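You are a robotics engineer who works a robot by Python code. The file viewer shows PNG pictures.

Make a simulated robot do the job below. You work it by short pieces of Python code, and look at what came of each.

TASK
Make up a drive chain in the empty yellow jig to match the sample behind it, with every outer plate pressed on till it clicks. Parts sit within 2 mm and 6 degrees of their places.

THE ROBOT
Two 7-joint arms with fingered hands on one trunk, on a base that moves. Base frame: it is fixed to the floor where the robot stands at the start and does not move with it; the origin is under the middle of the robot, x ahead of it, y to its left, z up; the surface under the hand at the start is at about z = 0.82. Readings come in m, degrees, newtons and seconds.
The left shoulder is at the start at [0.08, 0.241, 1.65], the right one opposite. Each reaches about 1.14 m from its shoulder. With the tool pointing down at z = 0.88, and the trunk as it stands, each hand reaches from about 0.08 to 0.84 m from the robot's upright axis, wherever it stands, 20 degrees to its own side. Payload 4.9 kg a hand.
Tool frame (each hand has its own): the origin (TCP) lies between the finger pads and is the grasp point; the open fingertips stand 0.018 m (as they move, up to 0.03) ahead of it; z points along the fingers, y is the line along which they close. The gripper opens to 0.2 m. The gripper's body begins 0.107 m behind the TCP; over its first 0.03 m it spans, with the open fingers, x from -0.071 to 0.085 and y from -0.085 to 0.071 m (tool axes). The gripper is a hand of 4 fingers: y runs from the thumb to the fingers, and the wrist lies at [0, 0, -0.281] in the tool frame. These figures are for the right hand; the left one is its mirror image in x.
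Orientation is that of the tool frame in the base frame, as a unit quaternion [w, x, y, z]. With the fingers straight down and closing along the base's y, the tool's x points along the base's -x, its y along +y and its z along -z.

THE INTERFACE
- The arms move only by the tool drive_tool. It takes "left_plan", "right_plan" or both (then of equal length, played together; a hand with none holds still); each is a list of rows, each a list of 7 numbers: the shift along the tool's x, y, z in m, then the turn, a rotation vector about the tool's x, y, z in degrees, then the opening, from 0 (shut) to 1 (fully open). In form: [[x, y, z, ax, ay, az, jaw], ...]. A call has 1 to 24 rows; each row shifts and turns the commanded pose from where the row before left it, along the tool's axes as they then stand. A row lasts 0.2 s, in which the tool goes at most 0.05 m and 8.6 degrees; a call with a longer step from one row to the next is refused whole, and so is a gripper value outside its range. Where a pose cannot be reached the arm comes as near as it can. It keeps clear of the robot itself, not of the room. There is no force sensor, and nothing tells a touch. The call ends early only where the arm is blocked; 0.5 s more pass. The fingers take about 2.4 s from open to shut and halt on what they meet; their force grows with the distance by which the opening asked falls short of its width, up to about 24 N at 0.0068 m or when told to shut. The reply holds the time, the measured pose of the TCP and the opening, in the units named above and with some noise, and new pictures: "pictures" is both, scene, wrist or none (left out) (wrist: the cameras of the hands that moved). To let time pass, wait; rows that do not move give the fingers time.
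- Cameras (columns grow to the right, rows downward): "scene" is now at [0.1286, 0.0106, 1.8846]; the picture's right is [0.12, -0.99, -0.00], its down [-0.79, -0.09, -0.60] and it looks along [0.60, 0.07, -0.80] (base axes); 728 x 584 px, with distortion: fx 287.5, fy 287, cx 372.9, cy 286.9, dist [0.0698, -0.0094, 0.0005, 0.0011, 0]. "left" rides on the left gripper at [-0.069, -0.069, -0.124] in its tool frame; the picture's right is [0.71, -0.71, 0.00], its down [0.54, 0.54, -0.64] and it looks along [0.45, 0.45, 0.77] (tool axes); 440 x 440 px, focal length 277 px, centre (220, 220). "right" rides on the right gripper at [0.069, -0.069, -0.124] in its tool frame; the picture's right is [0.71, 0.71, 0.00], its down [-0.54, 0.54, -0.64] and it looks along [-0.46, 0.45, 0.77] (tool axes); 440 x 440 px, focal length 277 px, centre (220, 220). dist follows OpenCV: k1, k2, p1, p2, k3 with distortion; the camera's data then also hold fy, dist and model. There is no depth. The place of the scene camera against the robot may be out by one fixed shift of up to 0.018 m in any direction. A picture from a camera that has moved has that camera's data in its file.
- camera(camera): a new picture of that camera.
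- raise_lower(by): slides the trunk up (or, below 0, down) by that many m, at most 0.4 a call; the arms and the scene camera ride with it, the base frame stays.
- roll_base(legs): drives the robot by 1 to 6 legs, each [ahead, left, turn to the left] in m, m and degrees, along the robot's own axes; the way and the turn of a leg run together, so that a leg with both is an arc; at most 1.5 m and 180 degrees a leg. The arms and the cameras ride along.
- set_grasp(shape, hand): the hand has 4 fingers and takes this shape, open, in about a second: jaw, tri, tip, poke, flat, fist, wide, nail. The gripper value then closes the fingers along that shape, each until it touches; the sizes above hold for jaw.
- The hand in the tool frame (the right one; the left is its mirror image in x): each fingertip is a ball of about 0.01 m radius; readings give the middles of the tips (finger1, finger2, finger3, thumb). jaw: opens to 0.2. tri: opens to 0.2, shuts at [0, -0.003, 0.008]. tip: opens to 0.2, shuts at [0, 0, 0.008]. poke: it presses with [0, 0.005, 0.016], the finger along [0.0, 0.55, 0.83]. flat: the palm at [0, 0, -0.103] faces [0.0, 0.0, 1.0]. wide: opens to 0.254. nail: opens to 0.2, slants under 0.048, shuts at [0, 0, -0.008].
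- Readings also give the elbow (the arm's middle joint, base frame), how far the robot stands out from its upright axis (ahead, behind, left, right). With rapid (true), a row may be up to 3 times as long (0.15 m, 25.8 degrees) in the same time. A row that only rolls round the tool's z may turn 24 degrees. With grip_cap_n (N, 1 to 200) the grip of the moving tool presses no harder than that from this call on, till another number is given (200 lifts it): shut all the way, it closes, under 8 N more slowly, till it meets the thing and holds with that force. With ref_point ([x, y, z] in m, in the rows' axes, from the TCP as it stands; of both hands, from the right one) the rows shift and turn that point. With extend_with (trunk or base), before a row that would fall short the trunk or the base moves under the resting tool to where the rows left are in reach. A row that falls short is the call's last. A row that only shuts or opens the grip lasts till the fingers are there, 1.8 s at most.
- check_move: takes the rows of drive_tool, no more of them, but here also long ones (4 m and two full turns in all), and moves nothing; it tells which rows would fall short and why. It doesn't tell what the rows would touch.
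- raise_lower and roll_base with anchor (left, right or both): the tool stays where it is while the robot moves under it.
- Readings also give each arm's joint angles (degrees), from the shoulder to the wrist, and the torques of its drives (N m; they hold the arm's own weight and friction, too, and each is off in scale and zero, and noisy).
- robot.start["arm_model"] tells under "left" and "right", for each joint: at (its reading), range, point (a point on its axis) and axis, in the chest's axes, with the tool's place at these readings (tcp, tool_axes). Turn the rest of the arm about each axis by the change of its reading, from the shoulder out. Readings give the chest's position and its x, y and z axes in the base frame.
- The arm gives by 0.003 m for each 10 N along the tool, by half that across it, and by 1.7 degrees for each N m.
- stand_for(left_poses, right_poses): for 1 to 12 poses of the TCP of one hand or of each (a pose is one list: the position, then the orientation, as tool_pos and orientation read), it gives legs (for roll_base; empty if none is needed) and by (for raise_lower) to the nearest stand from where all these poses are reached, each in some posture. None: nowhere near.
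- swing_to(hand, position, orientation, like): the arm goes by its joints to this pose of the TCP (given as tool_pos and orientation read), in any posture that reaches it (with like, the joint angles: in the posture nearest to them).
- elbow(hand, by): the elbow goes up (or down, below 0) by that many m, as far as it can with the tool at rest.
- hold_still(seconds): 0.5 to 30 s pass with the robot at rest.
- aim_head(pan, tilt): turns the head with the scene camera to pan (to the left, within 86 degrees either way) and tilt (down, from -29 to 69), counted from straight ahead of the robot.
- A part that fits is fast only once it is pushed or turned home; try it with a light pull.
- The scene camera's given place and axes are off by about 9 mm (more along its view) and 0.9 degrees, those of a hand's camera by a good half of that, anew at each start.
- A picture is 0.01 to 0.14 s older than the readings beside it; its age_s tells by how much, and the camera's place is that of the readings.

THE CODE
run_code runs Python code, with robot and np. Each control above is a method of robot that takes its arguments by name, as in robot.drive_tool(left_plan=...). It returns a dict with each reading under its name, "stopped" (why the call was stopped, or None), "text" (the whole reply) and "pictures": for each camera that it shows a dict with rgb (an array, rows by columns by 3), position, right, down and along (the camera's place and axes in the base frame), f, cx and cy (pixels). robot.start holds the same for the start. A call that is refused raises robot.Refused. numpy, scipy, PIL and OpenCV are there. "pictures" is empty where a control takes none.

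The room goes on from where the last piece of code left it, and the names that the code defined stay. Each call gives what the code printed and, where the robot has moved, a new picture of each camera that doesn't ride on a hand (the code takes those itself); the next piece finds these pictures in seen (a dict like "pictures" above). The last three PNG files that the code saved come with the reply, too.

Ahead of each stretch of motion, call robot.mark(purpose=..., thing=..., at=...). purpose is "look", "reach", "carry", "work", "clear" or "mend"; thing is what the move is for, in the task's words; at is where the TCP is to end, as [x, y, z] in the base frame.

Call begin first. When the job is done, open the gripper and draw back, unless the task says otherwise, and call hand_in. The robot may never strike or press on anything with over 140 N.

Request:
begin()

```text
The code runs in /workdir/runs/start0.
time: 0.0
left_tool_pos: [0.4438, 0.3843, 1.0546]
left_orientation: [-0.002, 0.001, 1.0, 0.0]
left_finger_gap: 0.1998
left_shape: jaw
left_fingertips: [[-0.11, 0.0002, 0.0079], [0.0001, 0.1099, 0.0082], [0.1094, -0.0003, 0.0079], [0.0003, -0.1099, 0.0079]]
left_joint angles: [16.8, -5.9, 4.6, 120.6, 0.6, -114.6, 68.9]
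left_joint torques: [0.72, 12.97, 0.47, 13.43, -0.16, -0.24, -0.05]
left_elbow: [0.0726, 0.2433, 1.1991]
right_tool_pos: [0.5758, -0.1143, 1.0859]
right_orientation: [-0.001, 0.001, 1.0, 0.001]
right_finger_gap: 0.2
right_shape: jaw
right_fingertips: [[0.1092, -0.0002, 0.0078], [0.0003, 0.1091, 0.0083], [-0.1087, 0.0003, 0.0079], [-0.0004, -0.1098, 0.0083]]
right_joint angles: [42.3, 66.4, -108.9, 106.7, 61.5, -80.2, -19.0]
right_joint torques: [-0.47, 27.84, 15.14, 4.98, 0.43, 0.03, -0.23]
right_elbow: [0.406, -0.4825, 1.4607]
trunk travel left (down, up): [-0.668, 0.172]
robot x, y, heading: [-0.0028, 0.0008, -0.2]
stands out: [0.696, 0.3, 0.505, 0.556]
chest position: [0.0063, 0.0001, 1.6498]
chest axes: [[1.0, 0.0, -0.0034], [0.0, 1.0, 0.0001], [0.0034, -0.0001, 1.0]]
head pan, tilt: [6.7, 52.9]
at 0 s; pictures: scene
```

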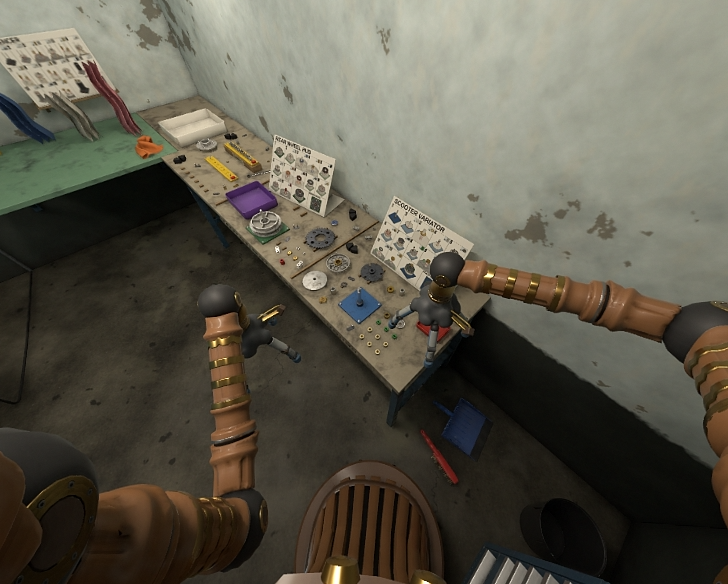

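```python
import numpy as np, cv2
from PIL import Image
s=robot.start
print(s.keys())
p=s['pictures']['scene']
print({k:v for k,v in p.items() if k!='rgb'})
print(s['arm_model'])
im=Image.fromarray(p['rgb'])
im.crop((150,90,350,290)).resize((1200,1200),Image.LANCZOS).save('a.png')
im.crop((260,200,500,420)).resize((1200,1100),Image.LANCZOS).save('b.png')
```

```text
dict_keys(['stopped', 'text', 'time', 'left_tool_pos', 'left_orientation', 'left_finger_gap', 'left_shape', 'left_fingertips', 'left_joint angles', 'left_joint torques', 'left_elbow', 'right_tool_pos', 'right_orientation', 'right_finger_gap', 'right_shape', 'right_fingertips', 'right_joint angles', 'right_joint torques', 'right_elbow', 'trunk travel left (down, up)', 'robot x, y, heading', 'stands out', 'chest position', 'chest axes', 'head pan, tilt', 'pictures', 'arm_model'])
{'position': array([0.1286, 0.0106, 1.8846]), 'right': array([ 1.169e-01, -9.931e-01, -5.000e-04]), 'down': array([-0.7942, -0.0932, -0.6004]), 'along': array([ 0.5963,  0.0706, -0.7997]), 'f': 287.5, 'cx': 372.9, 'cy': 286.9, 'fy': 287.0, 'dist': array([ 0.0698, -0.0094,  0.0005,  0.0011,  0.    ]), 'model': 'radial', 'age_s': 0.019}
{'left': {'at': [16.78, -5.91, 4.57, 120.64, 0.57, -114.62, 68.91], 'range': [[-107.0, 107.0], [-66.0, 124.0], [-147.0, 147.0], [2.0, 147.0], [-164.0, 164.0], [-115.0, 115.0], [-172.0, 172.0]], 'point': [[0.074, 0.2412, 0.1107], [0.0744, 0.2412, 0.0004], [0.0616, 0.2372, -0.1331], [0.0702, 0.2428, -0.4487], [0.198, 0.2926, -0.4306], [0.4354, 0.3845, -0.3123], [0.4359, 0.3845, -0.3823]], 'axis': [[-0.0034, 0.0001, 1.0], [0.2887, -0.9574, 0.0011], [0.0952, 0.0299, 0.995], [0.3638, -0.9315, -0.0068], [-0.8458, -0.3272, -0.4215], [0.3598, -0.933, 0.0022], [-0.0058, 0.0001, 1.0]], 'slides': [False, False, False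, False, False, False, False], 'tcp': [0.4371, 0.3844, -0.593], 'tool_axes': [[-1.0, -0.0001, -0.0058], [-0.0001, 1.0, -0.0001], [0.0058, -0.0001, -1.0]]}, 'right': {'at': [42.25, 66.42, -108.93, 106.72, 61.47, -80.21, -19.04], 'range': [[-107.0, 107.0], [-66.0, 124.0], [-147.0, 147.0], [2.0, 147.0], [-164.0, 164.0], [-115.0, 115.0], [-172.0, 172.0]], 'point': [[0.074, -0.2407, 0.1107], [0.0744, -0.2407, 0.0004], [0.1656, -0.3234, -0.0529], [0.4008, -0.4837, -0.1896], [0.4768, -0.3757, -0.2312], [0.5673, -0.1143, -0.2785], [0.5677, -0.1143, -0.3485]], 'axis': [[0.0034, -0.0001, -1.0], [-0.6724, -0.7402, -0.0022], [0.6797, -0.6163, -0.3977], [0.4953, -0.0142, 0.8686], [0.3225, 0.9314, -0.1686], [0.9452, -0.3263, 0.0055], [0.0056, -0.0004, -1.0]], 'slides': [False, False, False, False, False, False, False], 'tcp': [0.5689, -0.1144, -0.5593], 'tool_axes': [[-1.0, 0.0002, -0.0056], [0.0002, 1.0, -0.0004], [0.0056, -0.0004, -1.0]]}}
at 0 s; pictures: a.png, b.png
```

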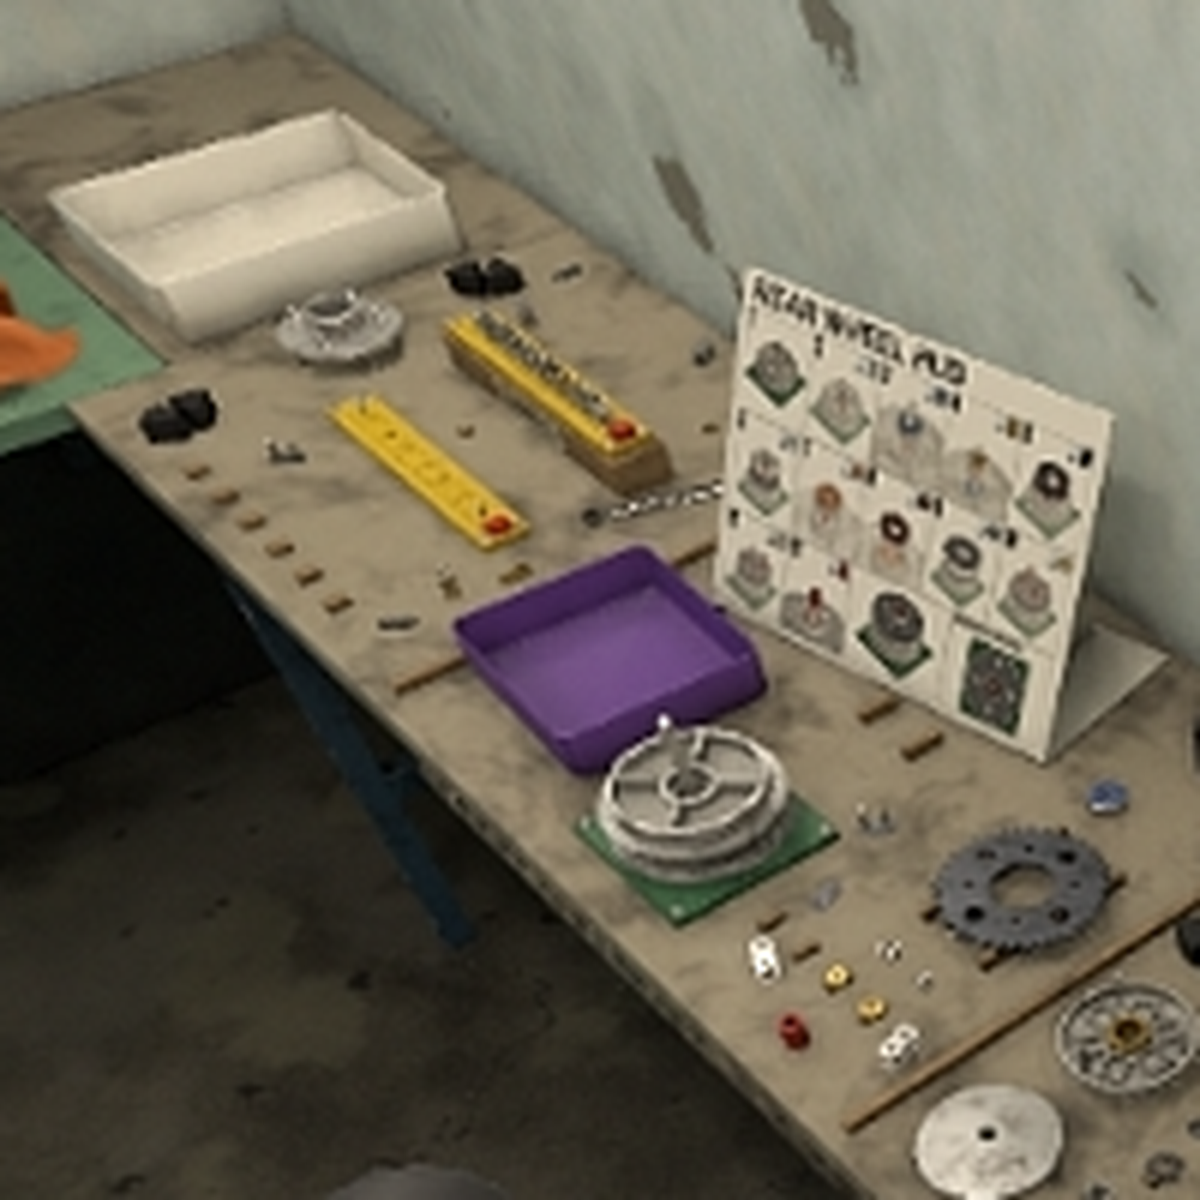

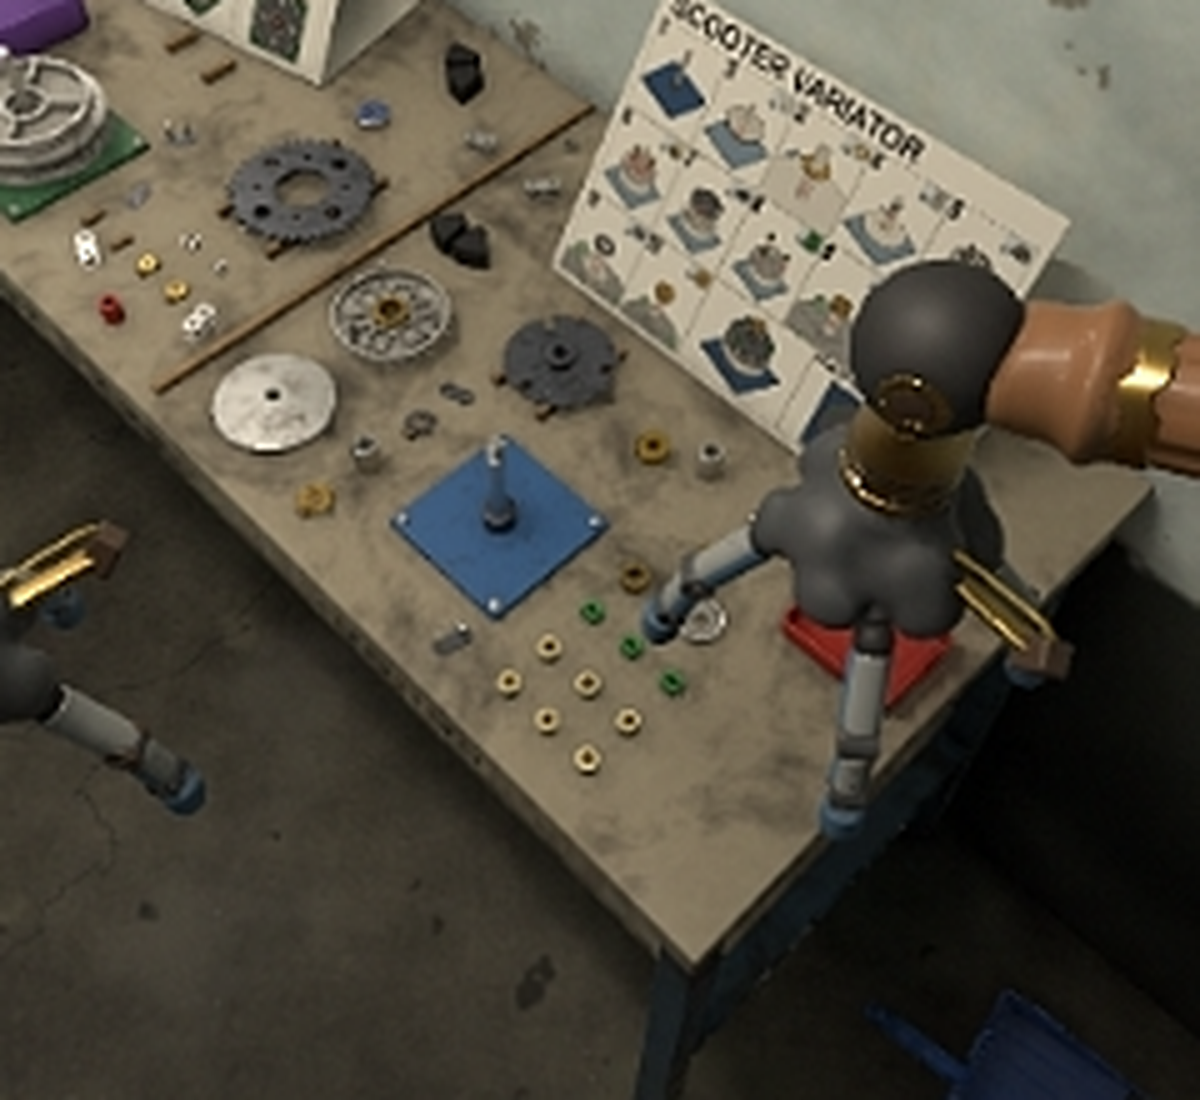

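```python
def ray(p,u,v):
    K=np.array([[p['f'],0,p['cx']],[0,p.get('fy',p['f']),p['cy']],[0,0,1.]])
    d=np.array(p.get('dist',np.zeros(5)),float)
    x,y=cv2.undistortPoints(np.array([[[u,v]]],float),K,d)[0,0]
    r=np.array(p['right'])*x+np.array(p['down'])*y+np.array(p['along'])
    return r/np.linalg.norm(r)
def hit(p,u,v,z=0.82):
    r=ray(p,u,v); o=np.array(p['position']); return o+r*(z-o[2])/r[2]
def proj(p,P):
    P=np.atleast_2d(np.array(P,float))-np.array(p['position'])
    c=np.stack([P@np.array(p['right']),P@np.array(p['down']),P@np.array(p['along'])],1)
    K=np.array([[p['f'],0,p['cx']],[0,p.get('fy',p['f']),p['cy']],[0,0,1.]])
    d=np.array(p.get('dist',np.zeros(5)),float)
    return cv2.projectPoints(c,np.zeros(3),np.zeros(3),K,d)[0][:,0]
np.set_printoptions(precision=4,suppress=True,linewidth=160)
p0=p
for n,(u,v) in dict(corner=(398.5,392.5),edge1=(291,278),edge2=(216,206),edge3=(161.5,157.5),jig1=(208,157),jig2=(234,179),s1=(226,143),s2=(257,165),farcorner=(196,95),rear=(490,297),green1=(178,151),green2=(0,211),greenb=(136,113),parts1=(183,168),parts2=(206,190),tray=(165,131)).items():
    print(n,hit(p,u,v))
print(hit(p,391,424,0),hit(p,226,246,0))
for uv in [(0,403),(20,400),(32,268)]: print(hit(p,*uv,0))
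```

```text
corner [ 0.4604 -0.0424  0.82  ]
edge1 [0.9297 0.4946 0.82  ]
edge2 [1.3933 1.0633 0.82  ]
edge3 [1.822  1.6153 0.82  ]
jig1 [1.8775 1.3312 0.82  ]
jig2 [1.6617 1.0678 0.82  ]
s1 [2.0709 1.2896 0.82  ]
s2 [1.8347 0.983  0.82  ]
farcorner [2.7839 1.8451 0.82  ]
rear [ 0.9273 -0.4202  0.82  ]
green1 [1.916  1.5544 0.82  ]
green2 [1.1915 2.1124 0.82  ]
greenb [2.3817 2.1216 0.82  ]
parts1 [1.7284 1.4249 0.82  ]
parts2 [1.5287 1.1839 0.82  ]
tray [2.1579 1.7746 0.82  ]
[ 0.5294 -0.0495  0.    ] [1.8385 1.5464 0.    ]
[ 0.4245  2.2689 -0.    ]
[0.4496 2.1732 0.    ]
[1.4048 2.9267 0.    ]
at 0 s; pictures: none, as the robot has not moved
```

```python
a=np.radians(-39.4); N=np.array([np.cos(a),np.sin(a),0]); T=np.array([-np.sin(a),np.cos(a),0])
def nt(P): return np.array([P@N,P@T,P[2]])
for n,(u,v) in dict(sc1=(371,254),sc2=(420,291),rw1=(269,190),rw2=(324,217),corner=(398.5,392.5),edge3=(161.5,157.5),jig1=(208,157),jig2=(234,179),div=(216,205),div2=(269,181),green1=(178,151),green2=(0,211),far=(196,95),rear=(490,297),blk=(180,160),blk2=(231,136)).items():
    print(n,nt(hit(p,u,v)))
for z in (0.1,0.2,0.3,0.4): print(z,hit(p,370,460,z),hit(p,296,570,z),hit(p,442,570,z))
print(nt(hit(p,391,424,0)),nt(hit(p,226,246,0)))
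im.crop((0,0,300,300)).resize((1200,1200),Image.LANCZOS).save('a.png')
```

```text
sc1 [0.7841 0.8234 0.82  ]
sc2 [0.7852 0.5001 0.82  ]
rw1 [0.7028 1.6373 0.82  ]
rw2 [0.7898 1.2127 0.82  ]
corner [0.3827 0.2594 0.82  ]
edge3 [0.3827 2.4047 0.82  ]
jig1 [0.6058 2.2203 0.82  ]
jig2 [0.6063 1.8798 0.82  ]
div [0.406  1.7144 0.82  ]
div2 [0.7534 1.7175 0.82  ]
green1 [0.494  2.4173 0.82  ]
green2 [-0.4201  2.3886  0.82  ]
far [0.9801 3.1929 0.82  ]
rear [0.9833 0.2639 0.82  ]
blk [0.4568 2.3008 0.82  ]
blk2 [0.856  2.3781 0.82  ]
0.1 [0.3256 0.0506 0.1   ] [-0.0997  0.3203  0.1   ] [-0.0257 -0.3058  0.1   ]
0.2 [0.3145 0.0484 0.2   ] [-0.0869  0.3029  0.2   ] [-0.0171 -0.288   0.2   ]
0.3 [0.3035 0.0461 0.3   ] [-0.0742  0.2856  0.3   ] [-0.0084 -0.2703  0.3   ]
0.4 [0.2925 0.0439 0.4   ] [-0.0614  0.2682  0.4   ] [ 0.0002 -0.2526  0.4   ]
[0.4405 0.2978 0.    ] [0.4391 2.3619 0.    ]
at 0 s; pictures: a.png
```

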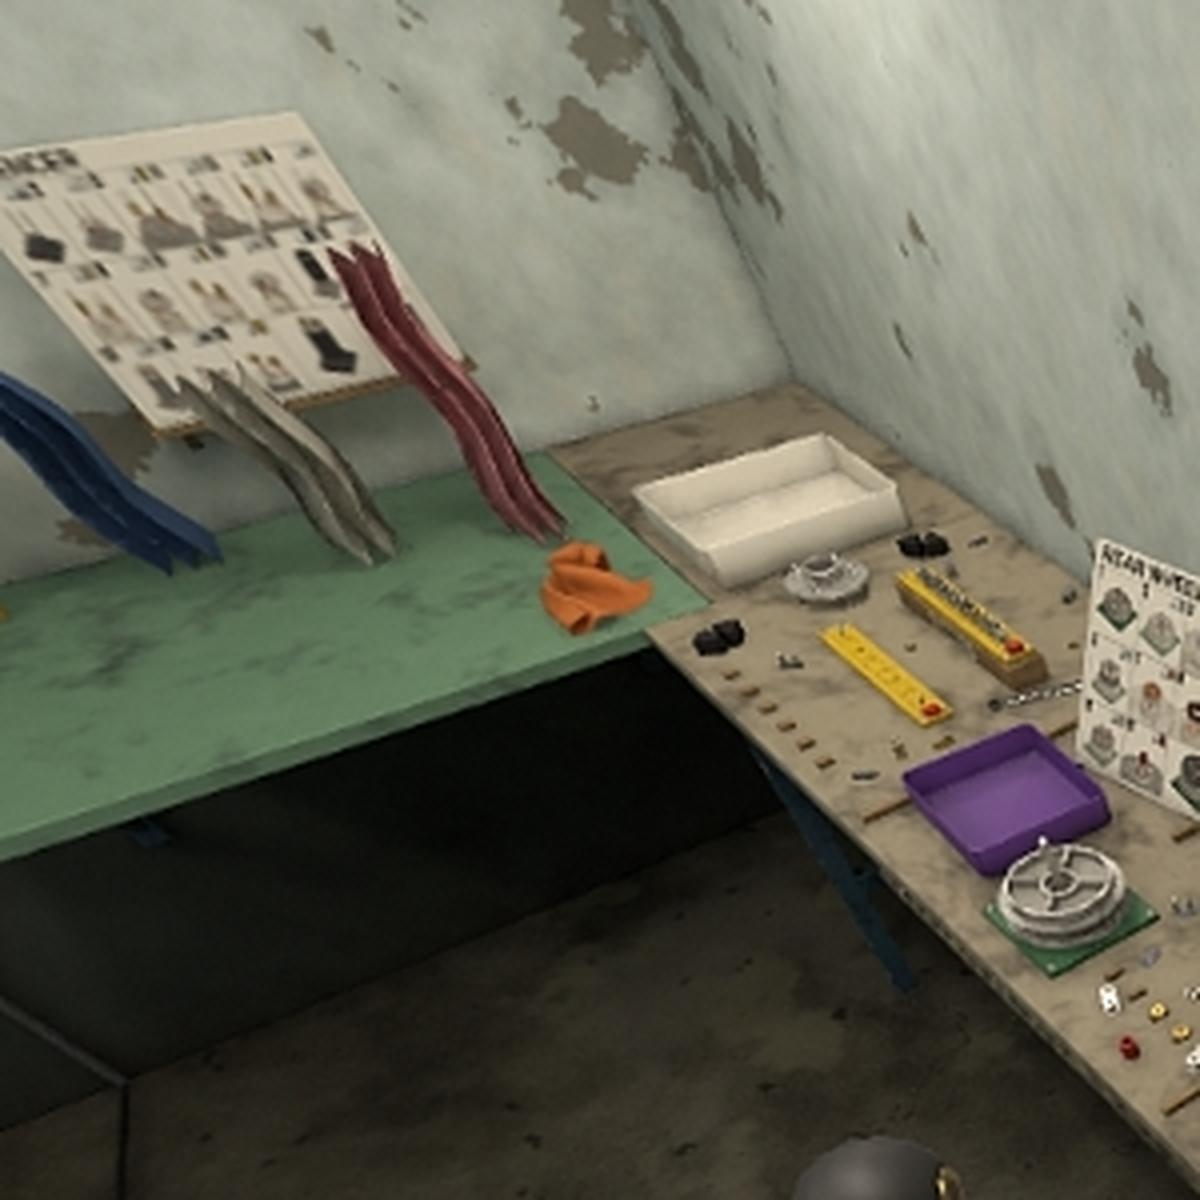

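```python
def grab(cam,n=1):
    ps=[robot.camera(camera=cam)['pictures'][cam] for i in range(n)]
    q=dict(ps[-1]); q['rgb']=np.mean([x['rgb'].astype(float) for x in ps],0).round().astype(np.uint8); return q
def save(p,name,box=None,sc=2):
    im=Image.fromarray(p['rgb'])
    if box: im=im.crop(box)
    im.resize((int(im.width*sc),int(im.height*sc)),Image.BICUBIC).save(name)
S0=grab('scene',6); R0=grab('right',4); L0=grab('left',2)
save(R0,'r.png',sc=2.5); save(L0,'l.png',sc=2)
save(S0,'s.png',(260,190,420,370),7)
print({k:v for k,v in R0.items() if k!='rgb'})
r=robot.camera(camera='left'); print(r['text'])
```

```text
{'position': array([ 0.5082, -0.1832,  1.2104]), 'right': array([-0.7073,  0.7069,  0.0016]), 'down': array([0.5429, 0.5418, 0.6417]), 'along': array([ 0.4527,  0.4548, -0.767 ]), 'f': 277.4, 'cx': 220.0, 'cy': 220.0, 'age_s': 0.024}
taken
at 0 s; pictures: r.png, l.png, s.png
```

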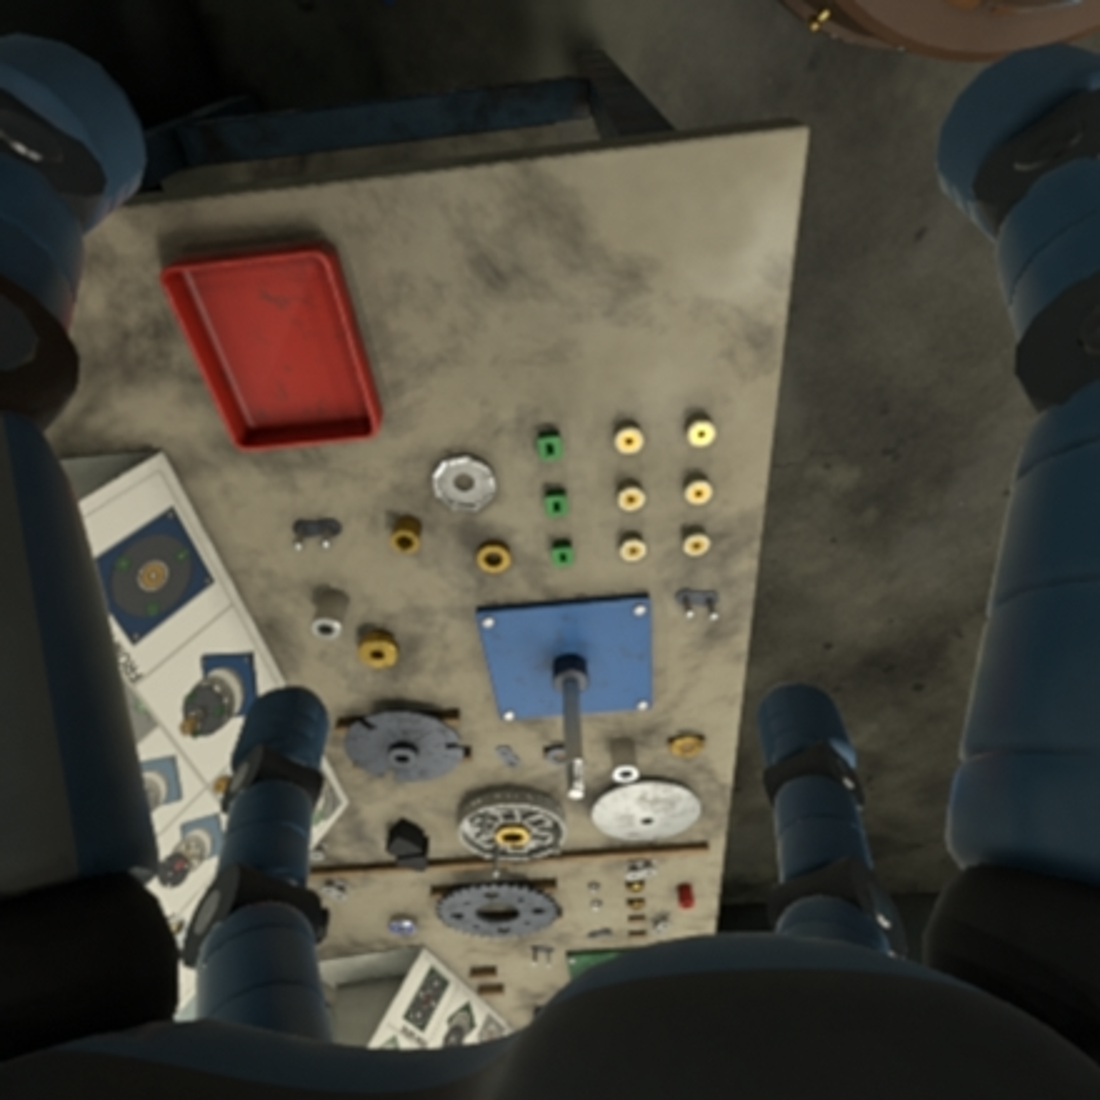

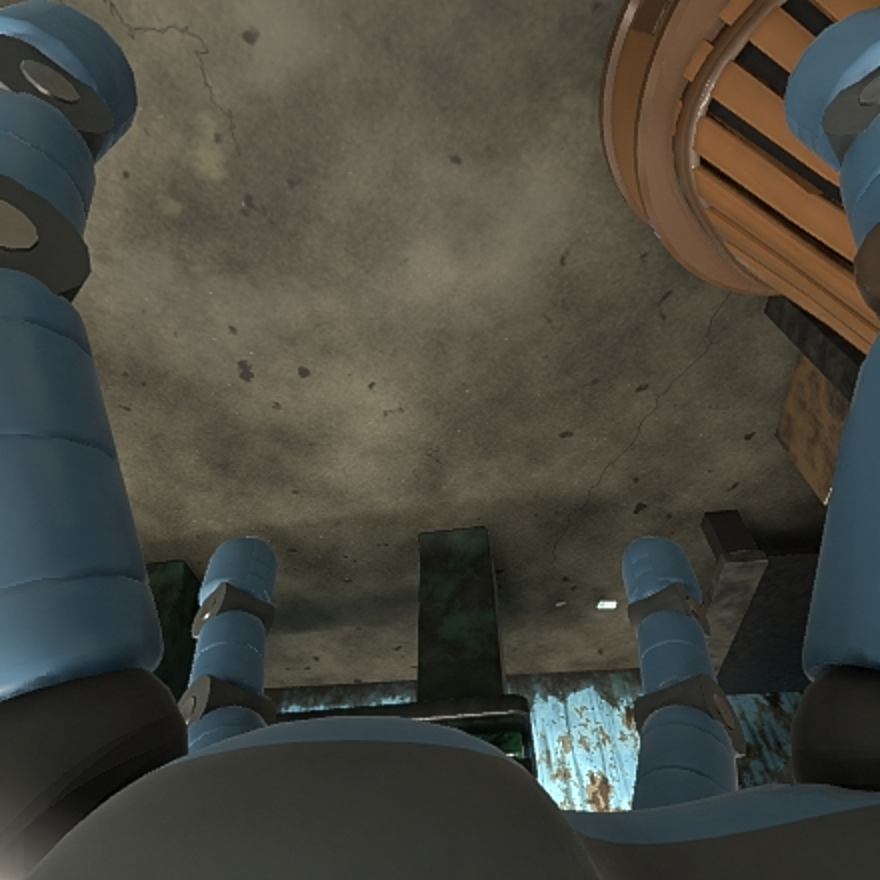

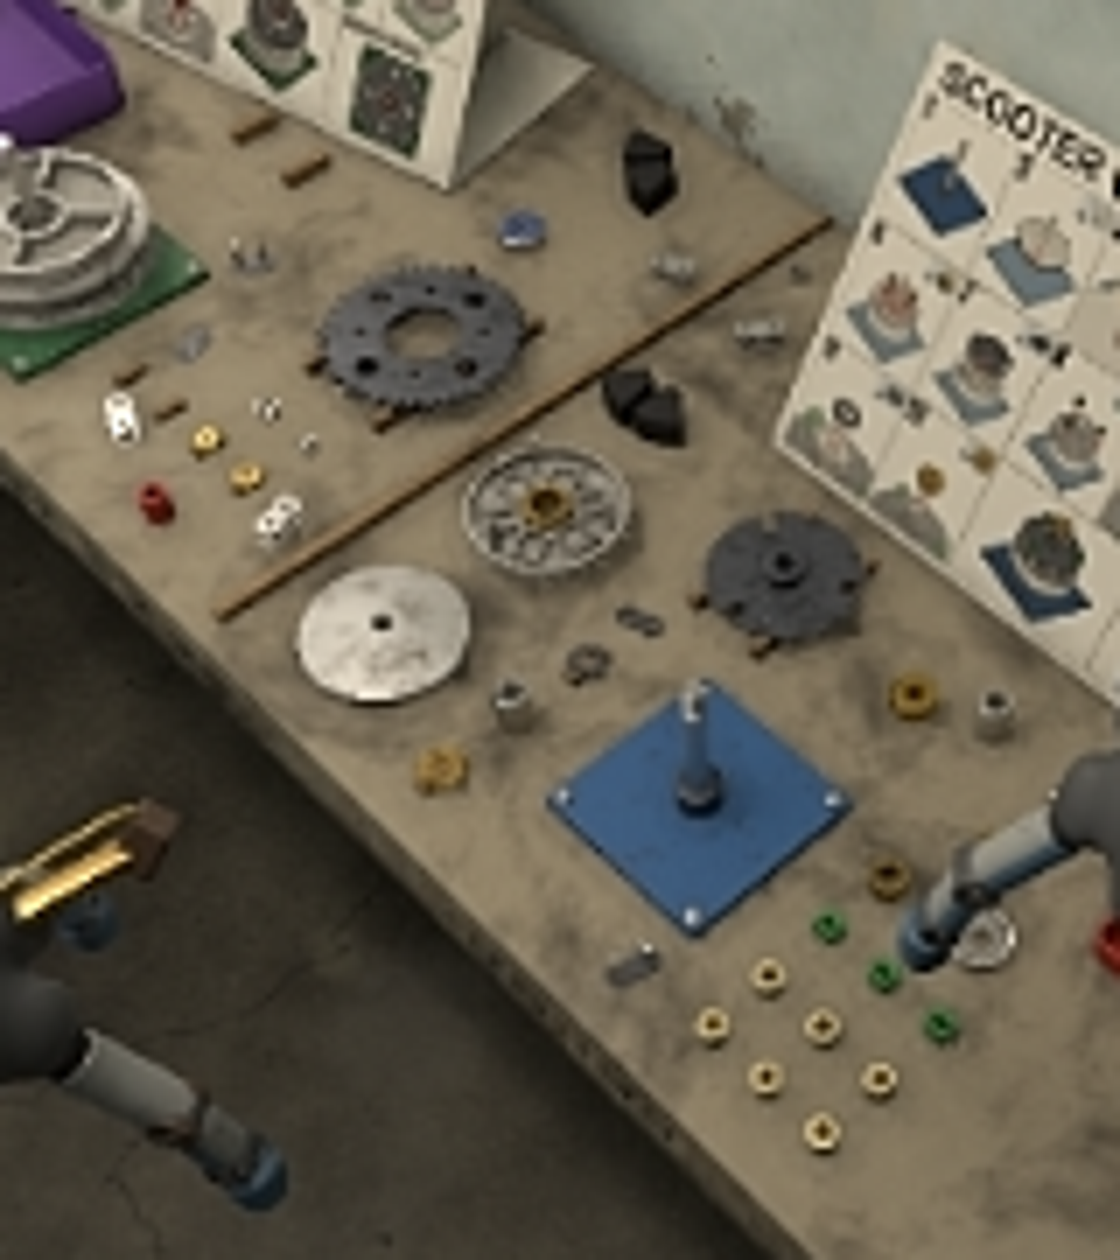

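```python
robot.mark(purpose="reach",thing="yellow jig and sample chain",at=[1.05,0.45,1.086])
r=robot.roll_base(legs=[[0,0.25,-39.2],[0,0.95,0]])
print(r['text'])
S1=grab('scene',6); R1=grab('right',4); L1=grab('left',4)
save(R1,'r.png',sc=2.5); save(L1,'l.png',sc=2.5)
save(S1,'s.png',(150,130,600,350),3)
```

```text
time: 7.4
left_tool_pos: [1.2775, 0.9871, 1.0546]
left_orientation: [0.0, 0.336, 0.942, 0.001]
left_finger_gap: 0.1998
left_shape: jaw
left_fingertips: [[-0.11, 0.0002, 0.0079], [0.0001, 0.1099, 0.0082], [0.1094, -0.0003, 0.0079], [0.0003, -0.1099, 0.0079]]
left_joint angles: [16.8, -5.9, 4.6, 120.6, 0.5, -114.7, 68.9]
left_joint torques: [0.53, 12.32, 0.75, 13.79, -0.27, -0.11, 0.05]
left_elbow: [0.9014, 1.112, 1.1993]
right_tool_pos: [1.0628, 0.5164, 1.0877]
right_orientation: [-0.001, 0.336, 0.942, 0.0]
right_finger_gap: 0.2
right_shape: jaw
right_fingertips: [[0.1092, -0.0002, 0.0078], [0.0003, 0.1091, 0.0083], [-0.1087, 0.0003, 0.0079], [-0.0004, -0.1098, 0.0083]]
right_joint angles: [42.3, 66.4, -108.9, 106.7, 61.6, -80.2, -19.1]
right_joint torques: [-0.61, 26.9, 16.03, 4.79, 0.37, 0.26, -0.17]
right_elbow: [0.6982, 0.3407, 1.4591]
trunk travel left (down, up): [-0.668, 0.172]
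robot x, y, heading: [0.6903, 0.9731, -39.5]
stands out: [0.697, 0.3, 0.504, 0.558]
chest position: [0.6928, 0.9676, 1.6504]
chest axes: [[0.7742, -0.6329, -0.0034], [0.6329, 0.7742, 0.0009], [0.0021, -0.0029, 1.0]]
head pan, tilt: [6.7, 52.9]
at 7 s; pictures: scene, r.png, l.png, s.png
```

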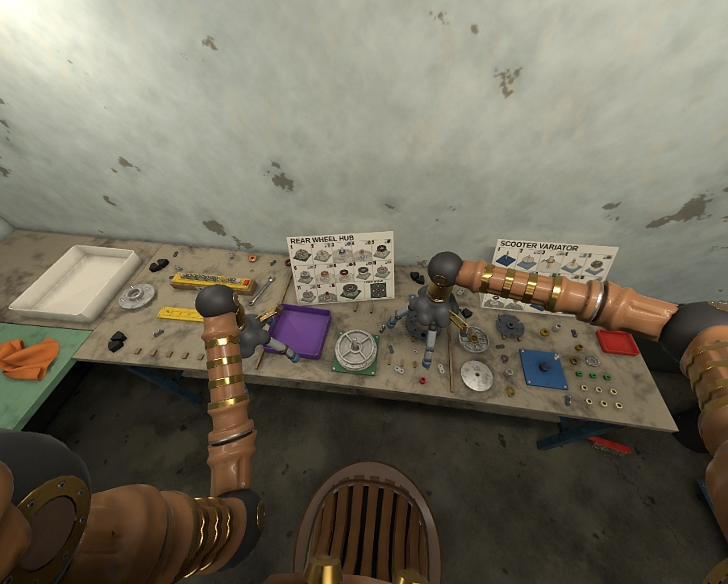

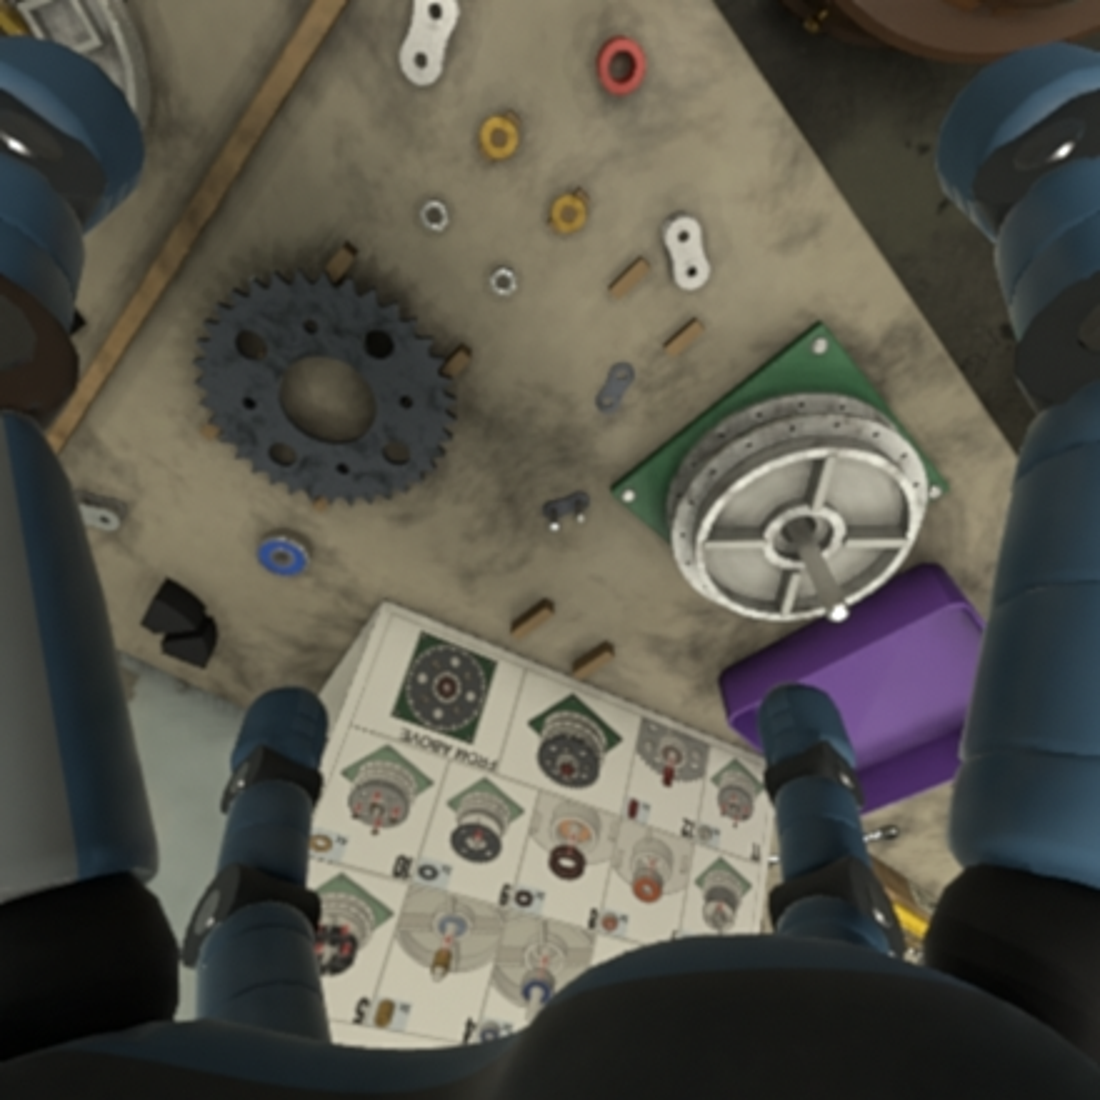

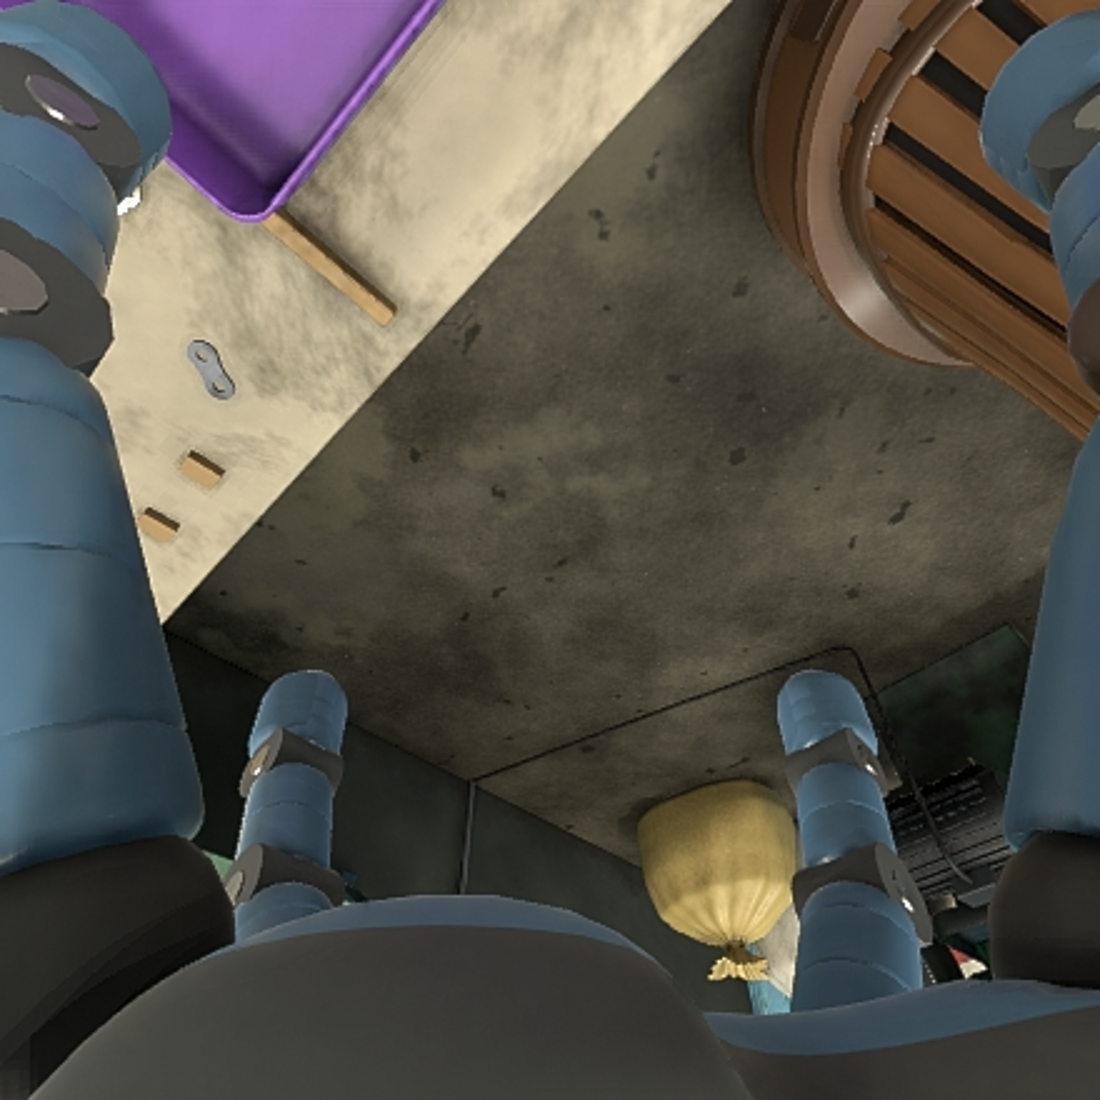

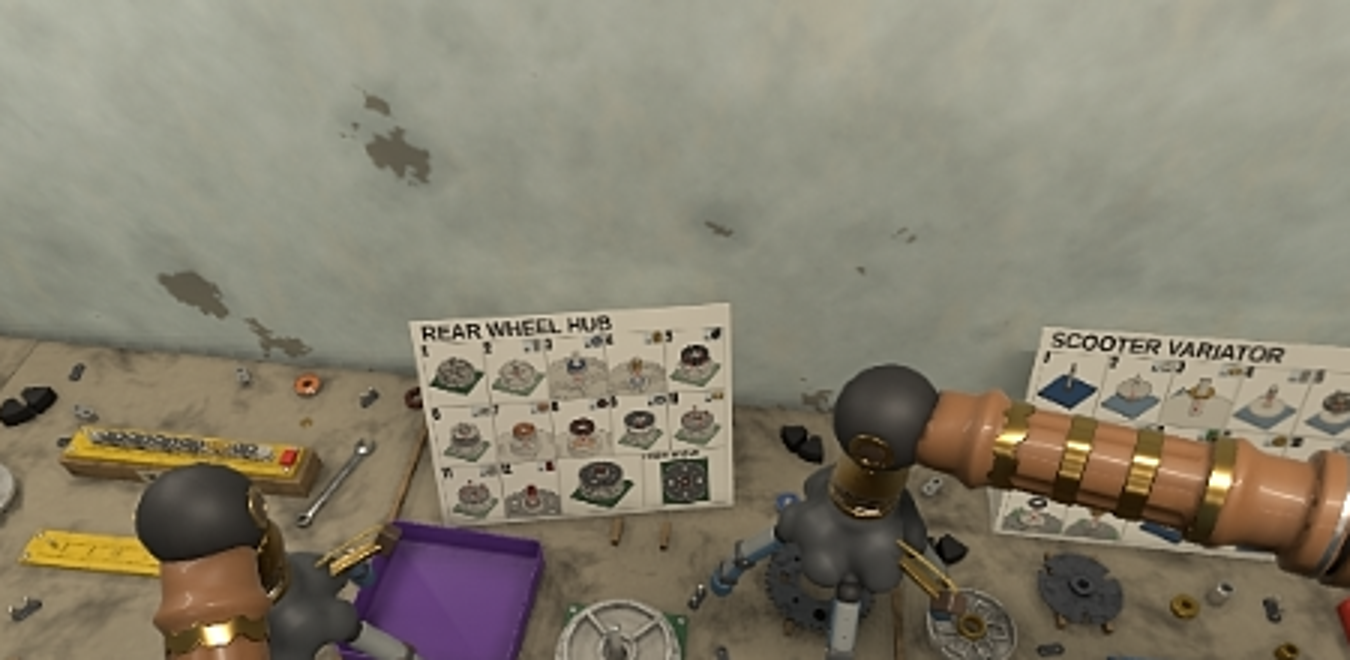

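```python
robot.mark(purpose="reach",thing="yellow jig and sample chain",at=list(N*0.576+T*1.89+[0,0,1.087]))
r=robot.roll_base(legs=[[0.085,0.81,0]])
print(r['text'])
S2=grab('scene',8); R2=grab('right',6); L2=grab('left',6)
save(R2,'r.png',sc=2.5); save(L2,'l.png',sc=2.5)
save(S2,'s.png',(260,230,540,430),5)
```

```text
time: 12.2
left_tool_pos: [1.8536, 1.5573, 1.0553]
left_orientation: [0.0, 0.336, 0.942, 0.001]
left_finger_gap: 0.1998
left_shape: jaw
left_fingertips: [[-0.11, 0.0002, 0.0079], [0.0001, 0.1099, 0.0082], [0.1094, -0.0003, 0.0079], [0.0003, -0.1099, 0.0079]]
left_joint angles: [16.8, -5.9, 4.6, 120.6, 0.5, -114.7, 68.9]
left_joint torques: [0.86, 12.26, 0.25, 13.72, -0.27, -0.1, 0.0]
left_elbow: [1.4755, 1.6797, 1.1999]
right_tool_pos: [1.6399, 1.0876, 1.0871]
right_orientation: [-0.001, 0.336, 0.942, 0.0]
right_finger_gap: 0.2
right_shape: jaw
right_fingertips: [[0.1092, -0.0002, 0.0078], [0.0003, 0.1091, 0.0083], [-0.1087, 0.0003, 0.0079], [-0.0004, -0.1098, 0.0083]]
right_joint angles: [42.3, 66.4, -108.9, 106.7, 61.6, -80.2, -19.1]
right_joint torques: [-0.35, 26.98, 15.77, 4.52, 0.39, 0.2, -0.21]
right_elbow: [1.2746, 0.9121, 1.4599]
trunk travel left (down, up): [-0.668, 0.172]
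robot x, y, heading: [1.2726, 1.5399, -39.3]
stands out: [0.697, 0.3, 0.504, 0.558]
chest position: [1.2701, 1.5364, 1.6504]
chest axes: [[0.7741, -0.6331, -0.0034], [0.6331, 0.7741, 0.001], [0.002, -0.0029, 1.0]]
head pan, tilt: [6.7, 52.9]
at 12 s; pictures: scene, r.png, l.png, s.png
```

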